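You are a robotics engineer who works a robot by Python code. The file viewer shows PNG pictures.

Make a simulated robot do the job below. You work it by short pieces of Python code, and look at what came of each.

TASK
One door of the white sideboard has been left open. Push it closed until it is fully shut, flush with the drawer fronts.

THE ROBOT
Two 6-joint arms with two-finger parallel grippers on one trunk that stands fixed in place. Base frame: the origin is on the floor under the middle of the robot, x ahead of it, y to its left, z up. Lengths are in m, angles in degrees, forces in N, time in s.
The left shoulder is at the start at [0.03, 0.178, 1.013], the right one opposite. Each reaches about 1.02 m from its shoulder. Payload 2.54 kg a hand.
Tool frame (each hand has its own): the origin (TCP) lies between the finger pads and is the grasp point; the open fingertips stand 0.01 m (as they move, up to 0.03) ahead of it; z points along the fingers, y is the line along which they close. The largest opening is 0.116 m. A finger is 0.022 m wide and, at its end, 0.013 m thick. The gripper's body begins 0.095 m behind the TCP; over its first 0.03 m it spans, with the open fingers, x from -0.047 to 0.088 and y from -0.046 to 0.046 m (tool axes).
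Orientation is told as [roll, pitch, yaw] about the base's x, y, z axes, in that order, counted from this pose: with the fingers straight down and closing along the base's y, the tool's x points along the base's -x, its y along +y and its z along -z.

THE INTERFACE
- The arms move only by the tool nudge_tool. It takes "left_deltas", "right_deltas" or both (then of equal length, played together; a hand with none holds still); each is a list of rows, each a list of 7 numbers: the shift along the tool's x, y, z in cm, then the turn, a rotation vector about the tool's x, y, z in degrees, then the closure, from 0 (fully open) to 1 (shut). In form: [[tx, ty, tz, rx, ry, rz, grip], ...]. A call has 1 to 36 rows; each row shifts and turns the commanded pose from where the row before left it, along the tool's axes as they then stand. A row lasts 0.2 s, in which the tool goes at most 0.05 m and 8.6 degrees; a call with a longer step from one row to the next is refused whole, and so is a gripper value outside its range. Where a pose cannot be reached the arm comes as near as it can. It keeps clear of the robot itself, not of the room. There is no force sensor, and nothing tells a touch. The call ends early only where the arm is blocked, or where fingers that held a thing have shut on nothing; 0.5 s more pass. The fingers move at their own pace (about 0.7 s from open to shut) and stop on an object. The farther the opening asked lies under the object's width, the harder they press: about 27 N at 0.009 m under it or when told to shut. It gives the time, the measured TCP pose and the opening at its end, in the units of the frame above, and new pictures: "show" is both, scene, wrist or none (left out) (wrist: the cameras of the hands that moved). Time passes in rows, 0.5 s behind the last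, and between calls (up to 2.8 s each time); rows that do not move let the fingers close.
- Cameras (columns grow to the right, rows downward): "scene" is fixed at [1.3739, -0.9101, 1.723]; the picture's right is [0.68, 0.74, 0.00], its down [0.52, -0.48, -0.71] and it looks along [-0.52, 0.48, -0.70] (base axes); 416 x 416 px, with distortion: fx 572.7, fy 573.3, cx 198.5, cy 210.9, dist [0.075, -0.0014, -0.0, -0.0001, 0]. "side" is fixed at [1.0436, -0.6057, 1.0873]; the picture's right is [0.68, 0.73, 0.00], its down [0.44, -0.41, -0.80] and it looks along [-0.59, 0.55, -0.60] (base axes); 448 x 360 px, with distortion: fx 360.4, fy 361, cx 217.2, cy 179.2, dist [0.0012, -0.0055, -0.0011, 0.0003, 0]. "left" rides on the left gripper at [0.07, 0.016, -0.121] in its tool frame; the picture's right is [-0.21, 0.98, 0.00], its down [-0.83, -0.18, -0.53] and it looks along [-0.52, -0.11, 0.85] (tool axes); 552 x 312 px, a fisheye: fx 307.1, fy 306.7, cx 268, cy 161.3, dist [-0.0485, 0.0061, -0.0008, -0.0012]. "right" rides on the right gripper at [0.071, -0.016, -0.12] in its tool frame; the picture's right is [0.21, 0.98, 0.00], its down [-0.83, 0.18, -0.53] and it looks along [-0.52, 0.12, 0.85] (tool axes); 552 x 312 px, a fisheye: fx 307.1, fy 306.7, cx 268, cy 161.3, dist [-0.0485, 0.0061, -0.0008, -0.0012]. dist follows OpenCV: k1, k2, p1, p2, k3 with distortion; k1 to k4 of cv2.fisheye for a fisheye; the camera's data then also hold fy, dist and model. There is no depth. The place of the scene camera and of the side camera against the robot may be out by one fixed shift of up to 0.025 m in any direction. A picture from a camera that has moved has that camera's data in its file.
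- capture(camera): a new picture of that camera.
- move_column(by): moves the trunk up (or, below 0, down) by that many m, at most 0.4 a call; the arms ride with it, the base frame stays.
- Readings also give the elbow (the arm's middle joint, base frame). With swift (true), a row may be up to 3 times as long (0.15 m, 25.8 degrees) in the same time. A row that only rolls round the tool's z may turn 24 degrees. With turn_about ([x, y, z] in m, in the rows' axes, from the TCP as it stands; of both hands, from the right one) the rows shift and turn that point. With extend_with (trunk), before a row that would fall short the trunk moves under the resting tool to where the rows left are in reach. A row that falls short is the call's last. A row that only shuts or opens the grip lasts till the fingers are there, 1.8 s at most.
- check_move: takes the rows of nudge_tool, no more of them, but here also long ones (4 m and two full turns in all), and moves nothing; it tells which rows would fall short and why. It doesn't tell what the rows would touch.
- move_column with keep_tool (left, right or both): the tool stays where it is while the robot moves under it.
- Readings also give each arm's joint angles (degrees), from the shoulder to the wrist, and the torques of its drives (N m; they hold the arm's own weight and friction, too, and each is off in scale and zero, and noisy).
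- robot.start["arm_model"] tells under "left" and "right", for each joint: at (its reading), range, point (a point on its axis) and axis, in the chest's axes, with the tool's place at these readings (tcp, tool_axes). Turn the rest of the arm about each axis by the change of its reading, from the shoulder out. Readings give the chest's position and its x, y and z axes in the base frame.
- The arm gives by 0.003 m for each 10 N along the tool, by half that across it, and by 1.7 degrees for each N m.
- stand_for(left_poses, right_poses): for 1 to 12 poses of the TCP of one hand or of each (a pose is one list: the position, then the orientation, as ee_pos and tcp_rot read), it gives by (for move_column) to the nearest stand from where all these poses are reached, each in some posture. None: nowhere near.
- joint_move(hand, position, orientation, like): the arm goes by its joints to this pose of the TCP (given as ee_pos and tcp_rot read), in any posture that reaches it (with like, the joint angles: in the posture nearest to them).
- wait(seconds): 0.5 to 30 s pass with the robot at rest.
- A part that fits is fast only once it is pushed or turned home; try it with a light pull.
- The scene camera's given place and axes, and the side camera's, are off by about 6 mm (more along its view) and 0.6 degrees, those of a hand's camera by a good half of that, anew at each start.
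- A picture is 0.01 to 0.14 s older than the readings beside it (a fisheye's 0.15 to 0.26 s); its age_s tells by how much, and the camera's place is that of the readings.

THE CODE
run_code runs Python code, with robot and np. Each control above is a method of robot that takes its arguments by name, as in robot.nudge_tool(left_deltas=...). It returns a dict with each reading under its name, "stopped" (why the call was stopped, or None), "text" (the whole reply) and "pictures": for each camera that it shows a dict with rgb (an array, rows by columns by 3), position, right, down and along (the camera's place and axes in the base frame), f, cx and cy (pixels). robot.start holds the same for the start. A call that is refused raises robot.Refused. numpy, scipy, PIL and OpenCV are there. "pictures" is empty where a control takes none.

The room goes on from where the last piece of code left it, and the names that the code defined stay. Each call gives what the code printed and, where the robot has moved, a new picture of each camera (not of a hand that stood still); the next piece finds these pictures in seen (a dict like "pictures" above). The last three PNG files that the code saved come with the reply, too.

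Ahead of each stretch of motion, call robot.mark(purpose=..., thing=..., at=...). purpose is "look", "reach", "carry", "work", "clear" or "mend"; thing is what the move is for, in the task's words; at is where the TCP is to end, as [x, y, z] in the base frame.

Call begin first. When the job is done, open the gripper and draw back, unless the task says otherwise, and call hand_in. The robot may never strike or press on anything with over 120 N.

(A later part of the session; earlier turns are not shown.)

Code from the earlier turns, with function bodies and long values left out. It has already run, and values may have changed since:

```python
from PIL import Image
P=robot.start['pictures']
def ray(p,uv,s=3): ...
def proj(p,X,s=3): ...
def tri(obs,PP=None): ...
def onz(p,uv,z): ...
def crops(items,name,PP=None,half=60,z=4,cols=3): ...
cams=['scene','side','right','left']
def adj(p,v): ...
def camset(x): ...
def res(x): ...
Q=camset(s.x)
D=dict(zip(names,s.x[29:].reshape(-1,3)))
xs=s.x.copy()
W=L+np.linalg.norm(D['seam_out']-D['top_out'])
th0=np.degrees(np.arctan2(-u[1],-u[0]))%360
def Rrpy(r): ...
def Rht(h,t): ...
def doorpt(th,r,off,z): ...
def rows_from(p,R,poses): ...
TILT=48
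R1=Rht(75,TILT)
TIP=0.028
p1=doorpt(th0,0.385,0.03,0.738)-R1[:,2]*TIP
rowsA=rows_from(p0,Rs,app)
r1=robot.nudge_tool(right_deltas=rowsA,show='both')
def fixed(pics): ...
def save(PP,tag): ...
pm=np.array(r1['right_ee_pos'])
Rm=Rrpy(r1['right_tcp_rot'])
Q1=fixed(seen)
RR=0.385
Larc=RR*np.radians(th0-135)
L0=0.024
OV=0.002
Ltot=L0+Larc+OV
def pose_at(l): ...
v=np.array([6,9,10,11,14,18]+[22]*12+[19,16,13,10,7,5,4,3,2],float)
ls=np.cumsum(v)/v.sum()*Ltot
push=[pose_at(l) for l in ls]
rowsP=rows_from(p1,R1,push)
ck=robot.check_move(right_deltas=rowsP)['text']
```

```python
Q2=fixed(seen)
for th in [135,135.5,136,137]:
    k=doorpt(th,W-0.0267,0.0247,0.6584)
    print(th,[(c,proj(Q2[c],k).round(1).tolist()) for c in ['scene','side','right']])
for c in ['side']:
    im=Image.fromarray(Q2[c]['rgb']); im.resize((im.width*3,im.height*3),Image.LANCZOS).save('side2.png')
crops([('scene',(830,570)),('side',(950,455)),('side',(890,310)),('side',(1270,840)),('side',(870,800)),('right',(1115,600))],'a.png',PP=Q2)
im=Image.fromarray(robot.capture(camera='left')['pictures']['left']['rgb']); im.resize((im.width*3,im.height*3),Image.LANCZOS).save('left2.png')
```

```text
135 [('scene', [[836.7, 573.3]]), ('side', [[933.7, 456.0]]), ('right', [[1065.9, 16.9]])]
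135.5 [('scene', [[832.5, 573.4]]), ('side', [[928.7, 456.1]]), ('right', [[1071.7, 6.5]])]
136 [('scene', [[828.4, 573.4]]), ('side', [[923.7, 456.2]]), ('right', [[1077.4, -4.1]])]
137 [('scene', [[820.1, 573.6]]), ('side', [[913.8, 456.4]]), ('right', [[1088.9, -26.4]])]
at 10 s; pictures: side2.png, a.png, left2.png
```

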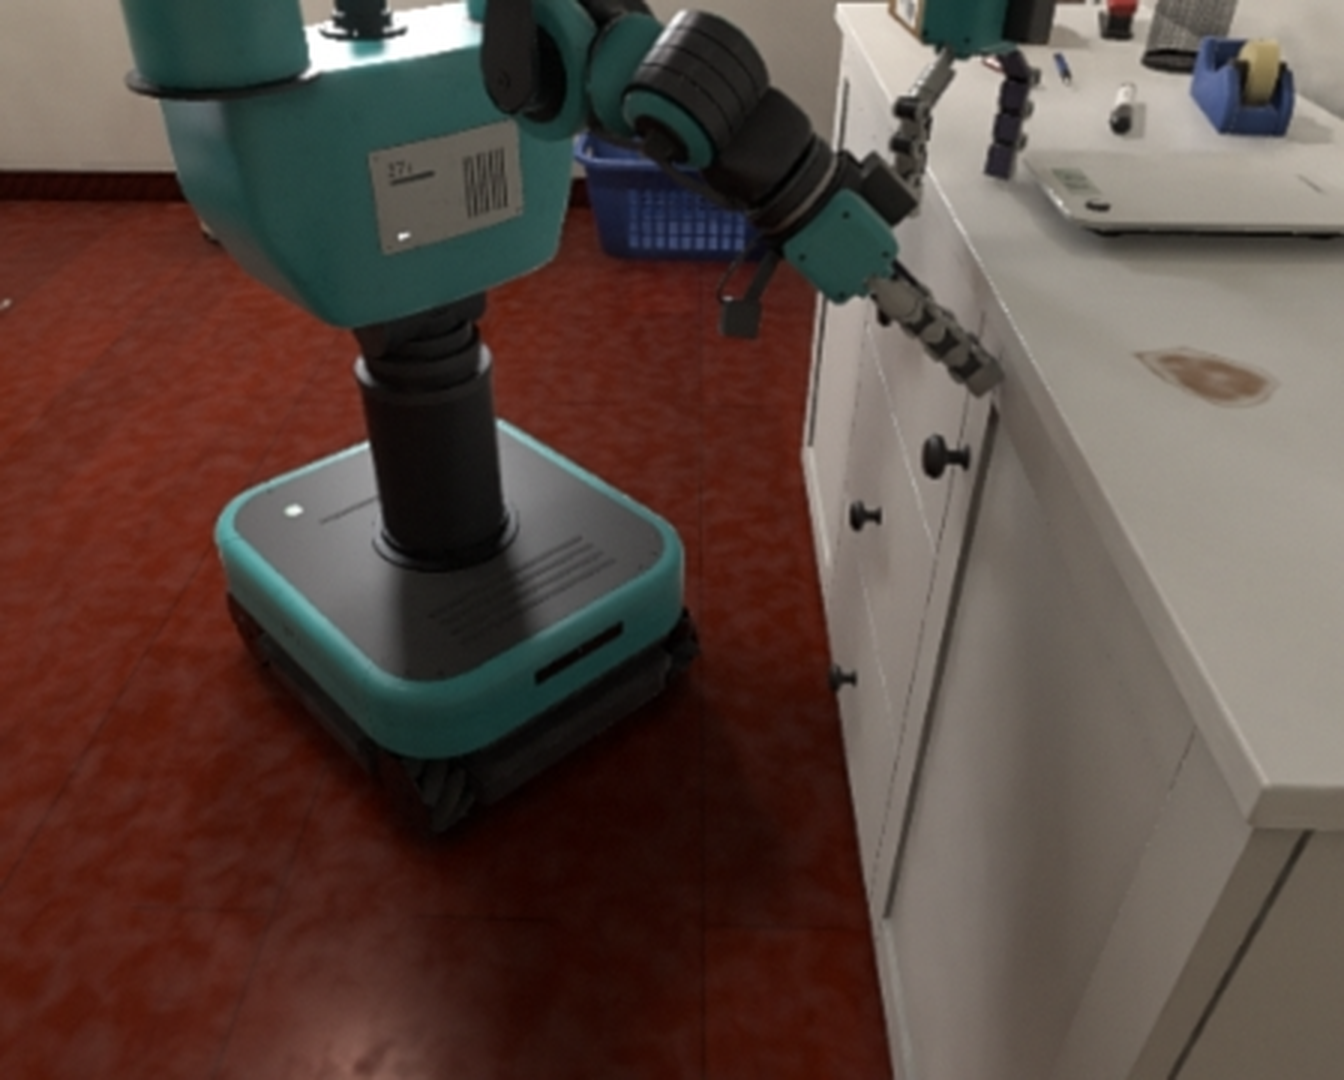

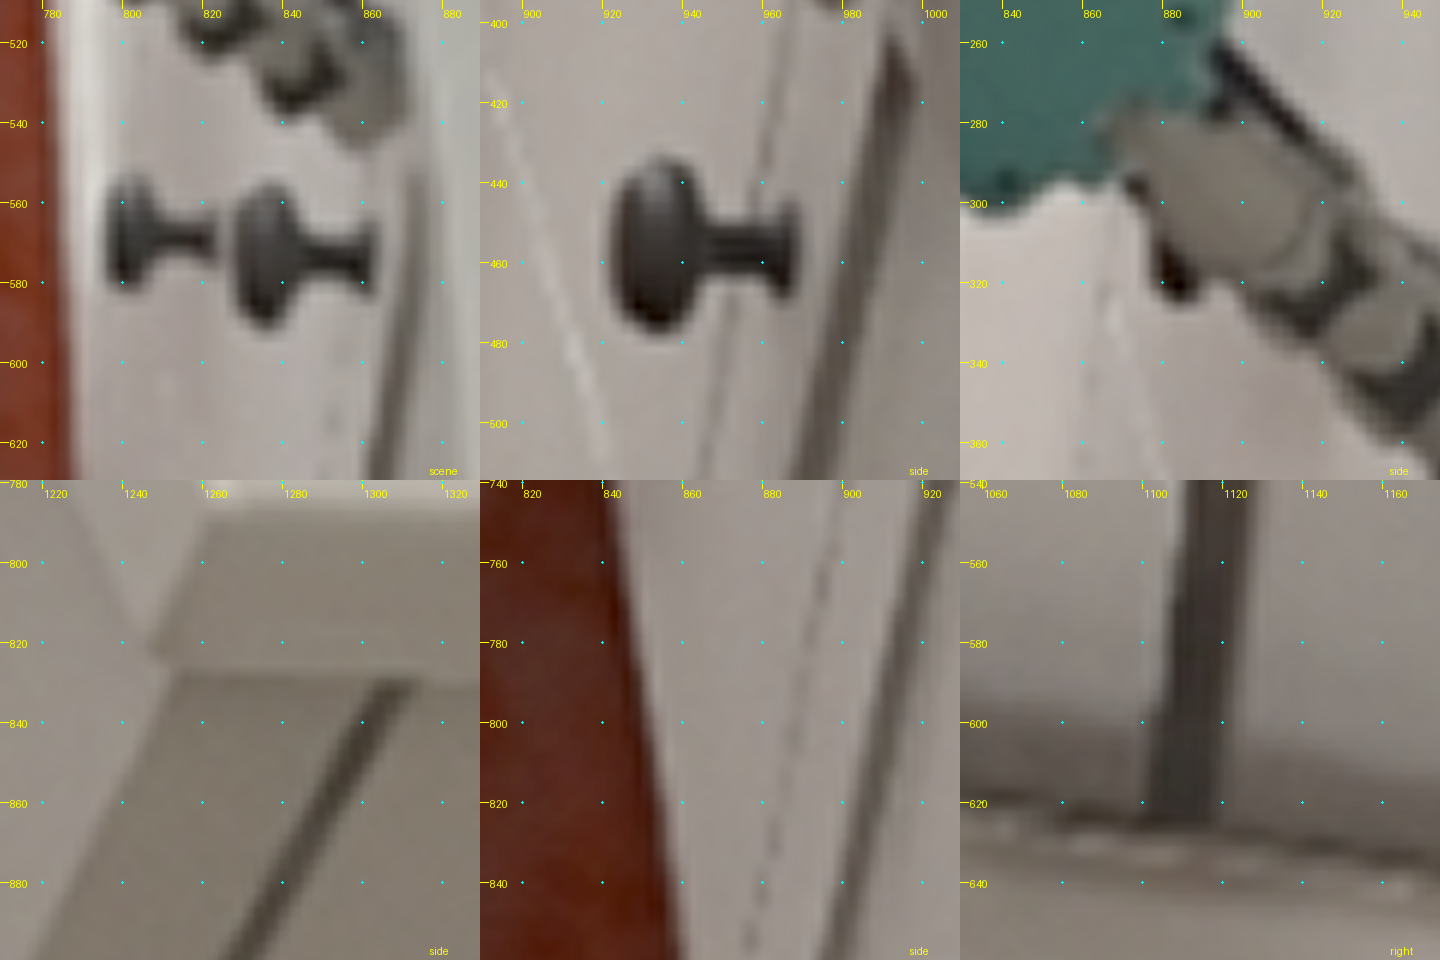

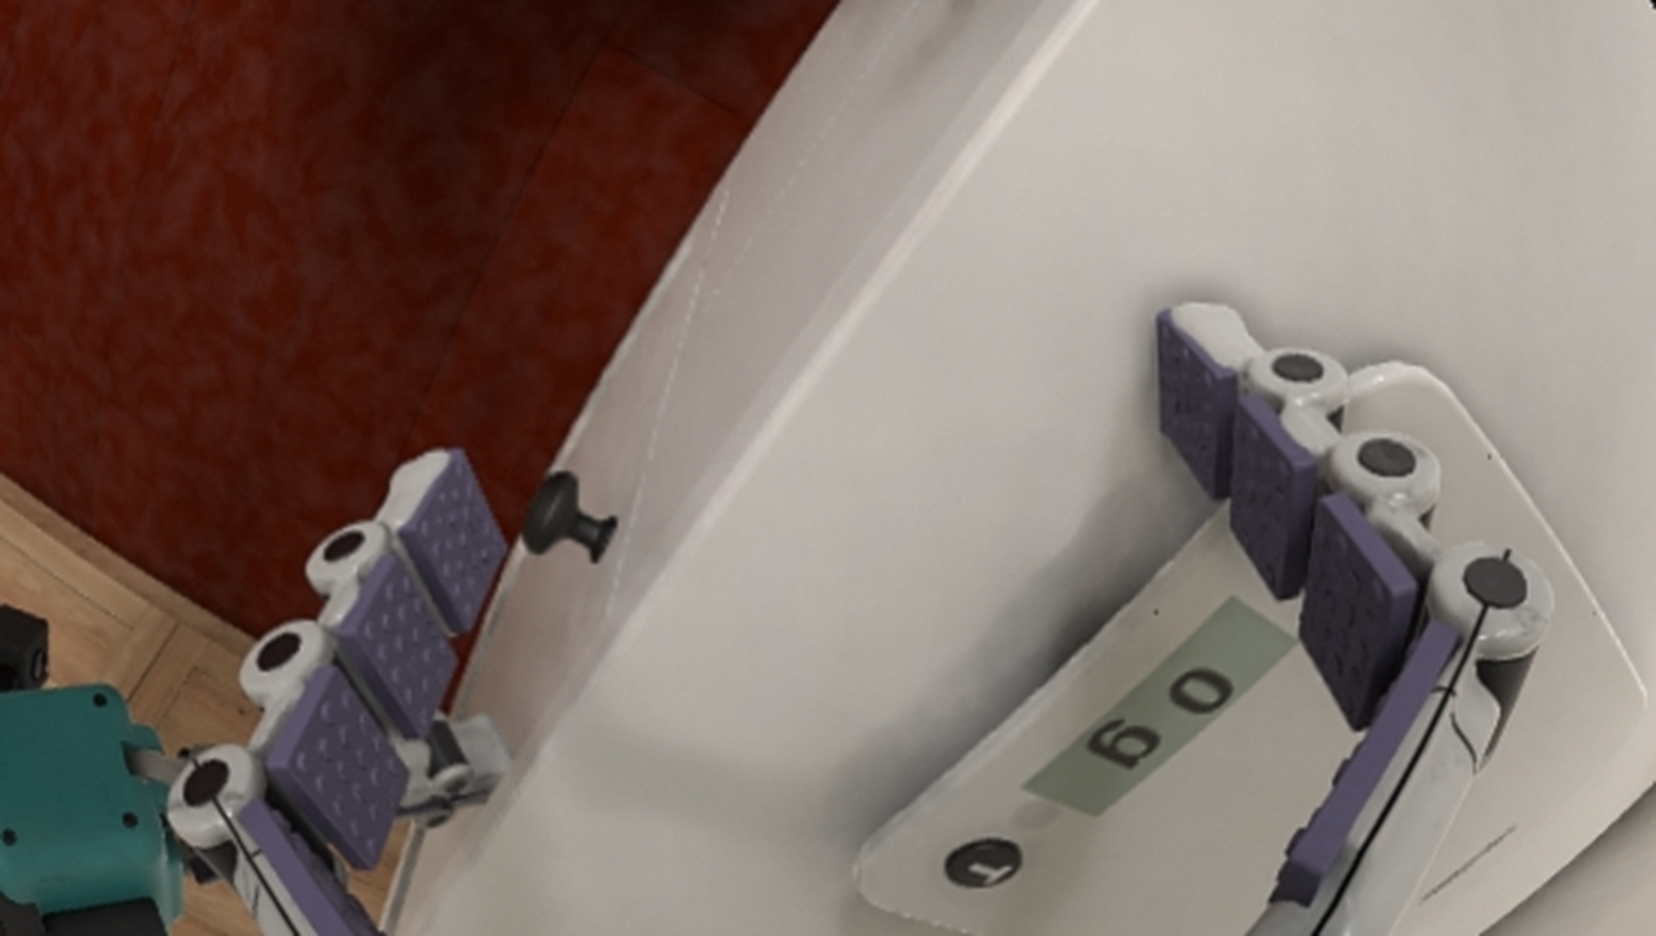

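```python
p2,R2,_=push[-1]
dv=np.array([-0.10,-0.12,0.05])
v=np.array([1,2,3,3.5,3.5,3,2,1.]);S=np.cumsum(v)/v.sum()
back=[(p2+dv*s_,R2,g) for s_,g in zip(S,[1,1,0,0,0,0,0,0])]
rowsB=rows_from(p2,R2,back)
ck=robot.check_move(right_deltas=rowsB)['text'];print(ck)
if 'every row' in ck:
    robot.mark(purpose='clear',thing='door of the white sideboard',at=[float(x) for x in p2+dv])
    r3=robot.nudge_tool(right_deltas=rowsB,show='both')
    print(r3['text'])
    Q3=fixed({c:robot.capture(camera=c)['pictures'][c] for c in cams})
    crops([('scene',(830,570)),('side',(950,455)),('left',(580,520))],'a.png',PP=Q3)
    save({k:Q3[k] for k in ['side','right']},3)
```

```text
every row is in reach
t: 12.0
left_ee_pos: [0.6026, 0.1349, 0.8139]
left_tcp_rot: [0.0, 0.2, 0.0]
left_opening: 0.1159
left_joint angles: [-4.3, 40.5, 0.0, 132.3, 0.0, 89.9, 4.3]
left_joint torques: [0.78, -34.22, 0.62, -10.23, 0.03, -0.03, 0.09]
left_elbow: [0.26, 0.1622, 1.2831]
right_ee_pos: [0.6227, -0.1315, 0.8096]
right_tcp_rot: [-0.2, -48.1, 45.3]
right_opening: 0.1159
right_joint angles: [10.2, 42.1, 0.0, 156.3, 42.4, 64.7, -65.3]
right_joint torques: [0.77, -22.94, 0.43, -7.49, 0.93, -0.45, -0.24]
right_elbow: [0.2613, -0.219, 1.2786]
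right joints allow a turn about the tool's z of: [230.0, -100.0]
trunk travel left (down, up): [-0.061, 0.479]
chest position: [0.003, -0.0006, 1.0115]
chest axes: [[1.0, 0.0, -0.0034], [0.0, 1.0, 0.0003], [0.0034, -0.0003, 1.0]]
at 12 s; pictures: scene, right, side, a.png, side3.png, right3.png
```

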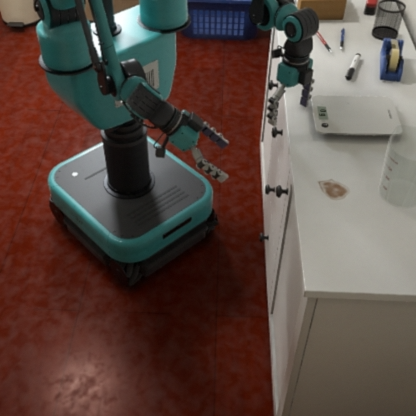

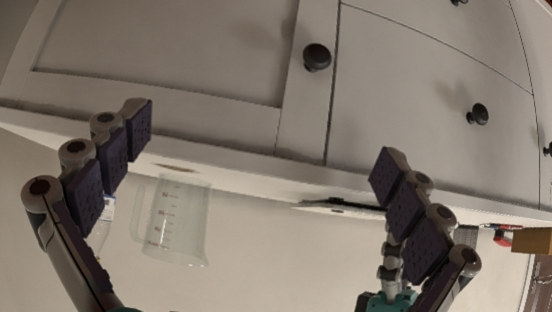

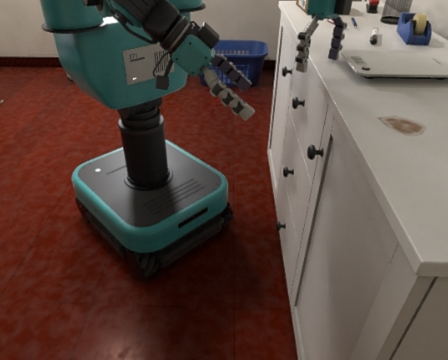

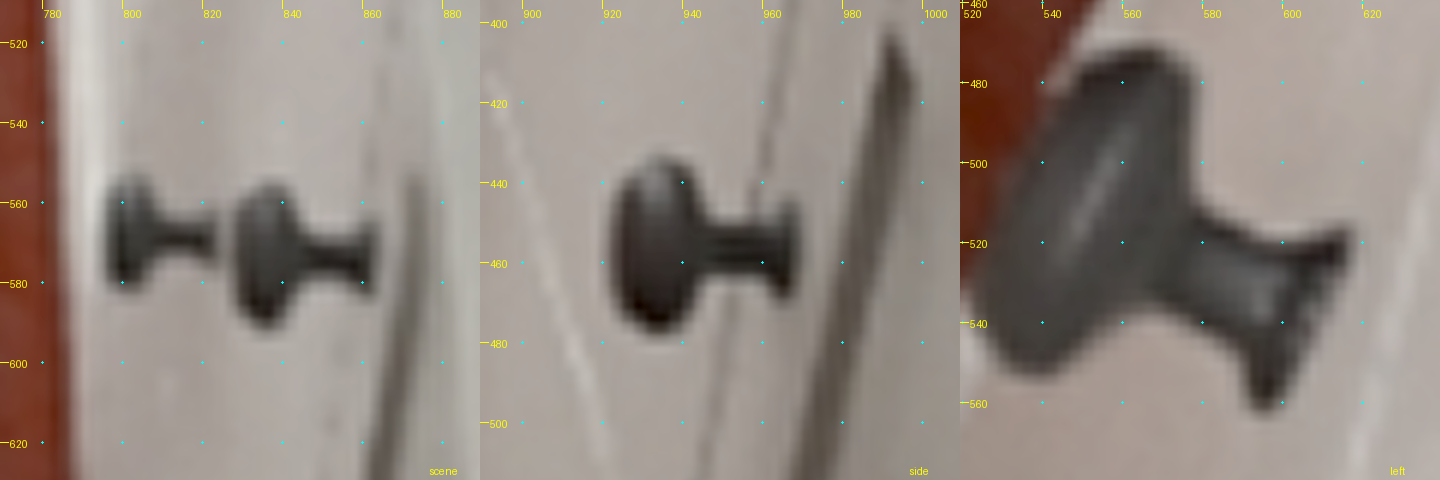

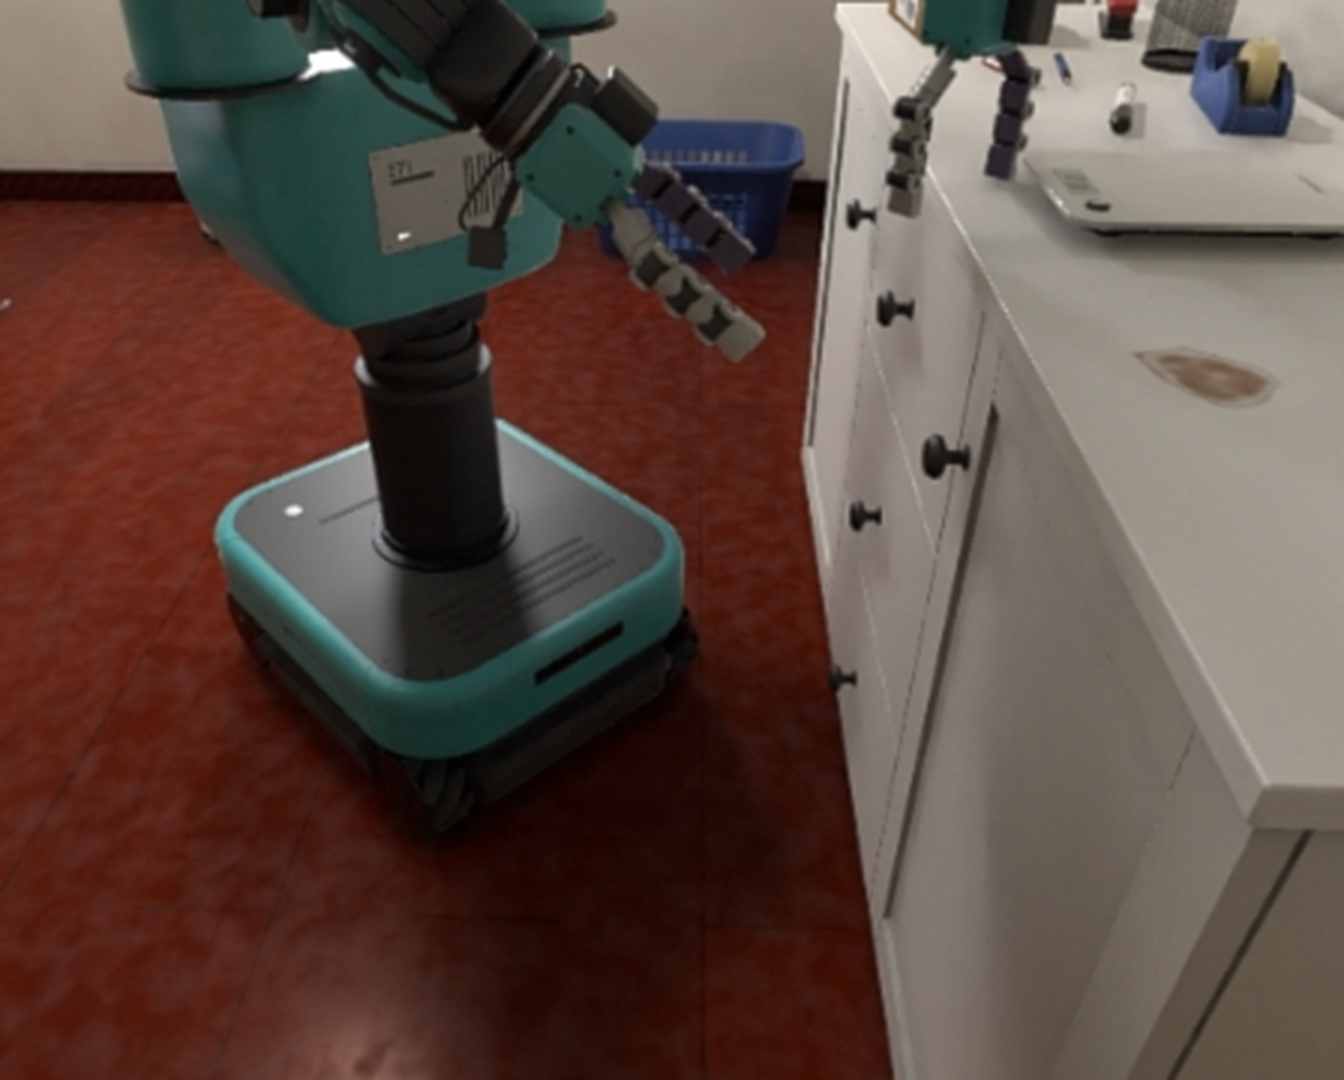

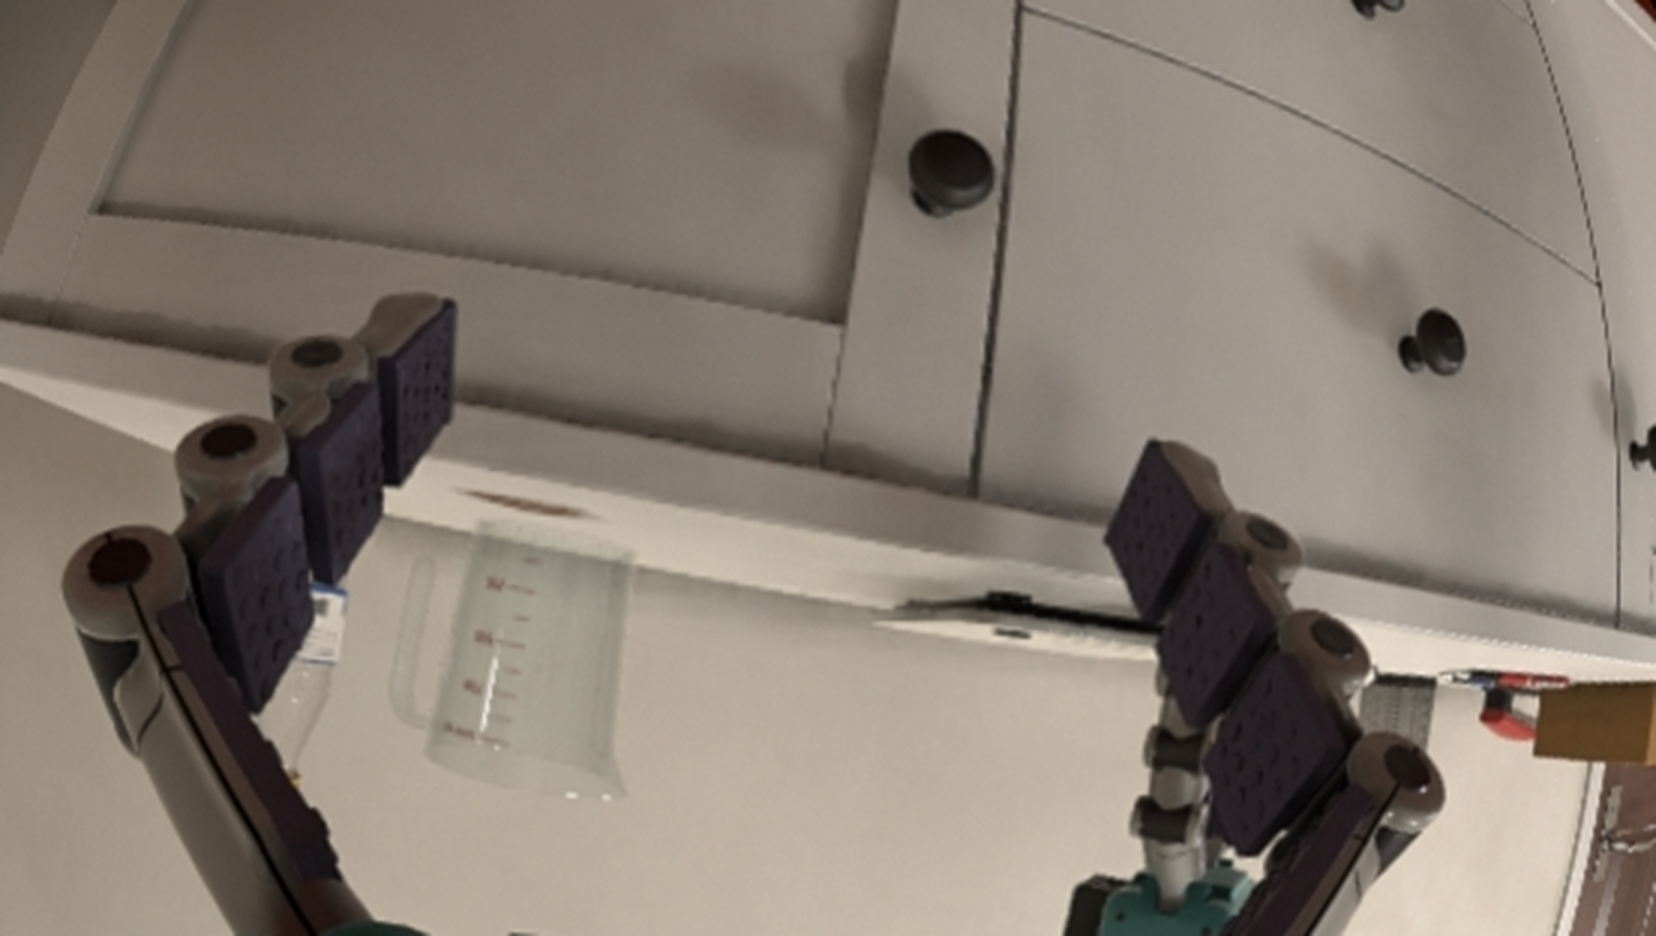

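Request:
hand_in()

```text
Handed in.
```

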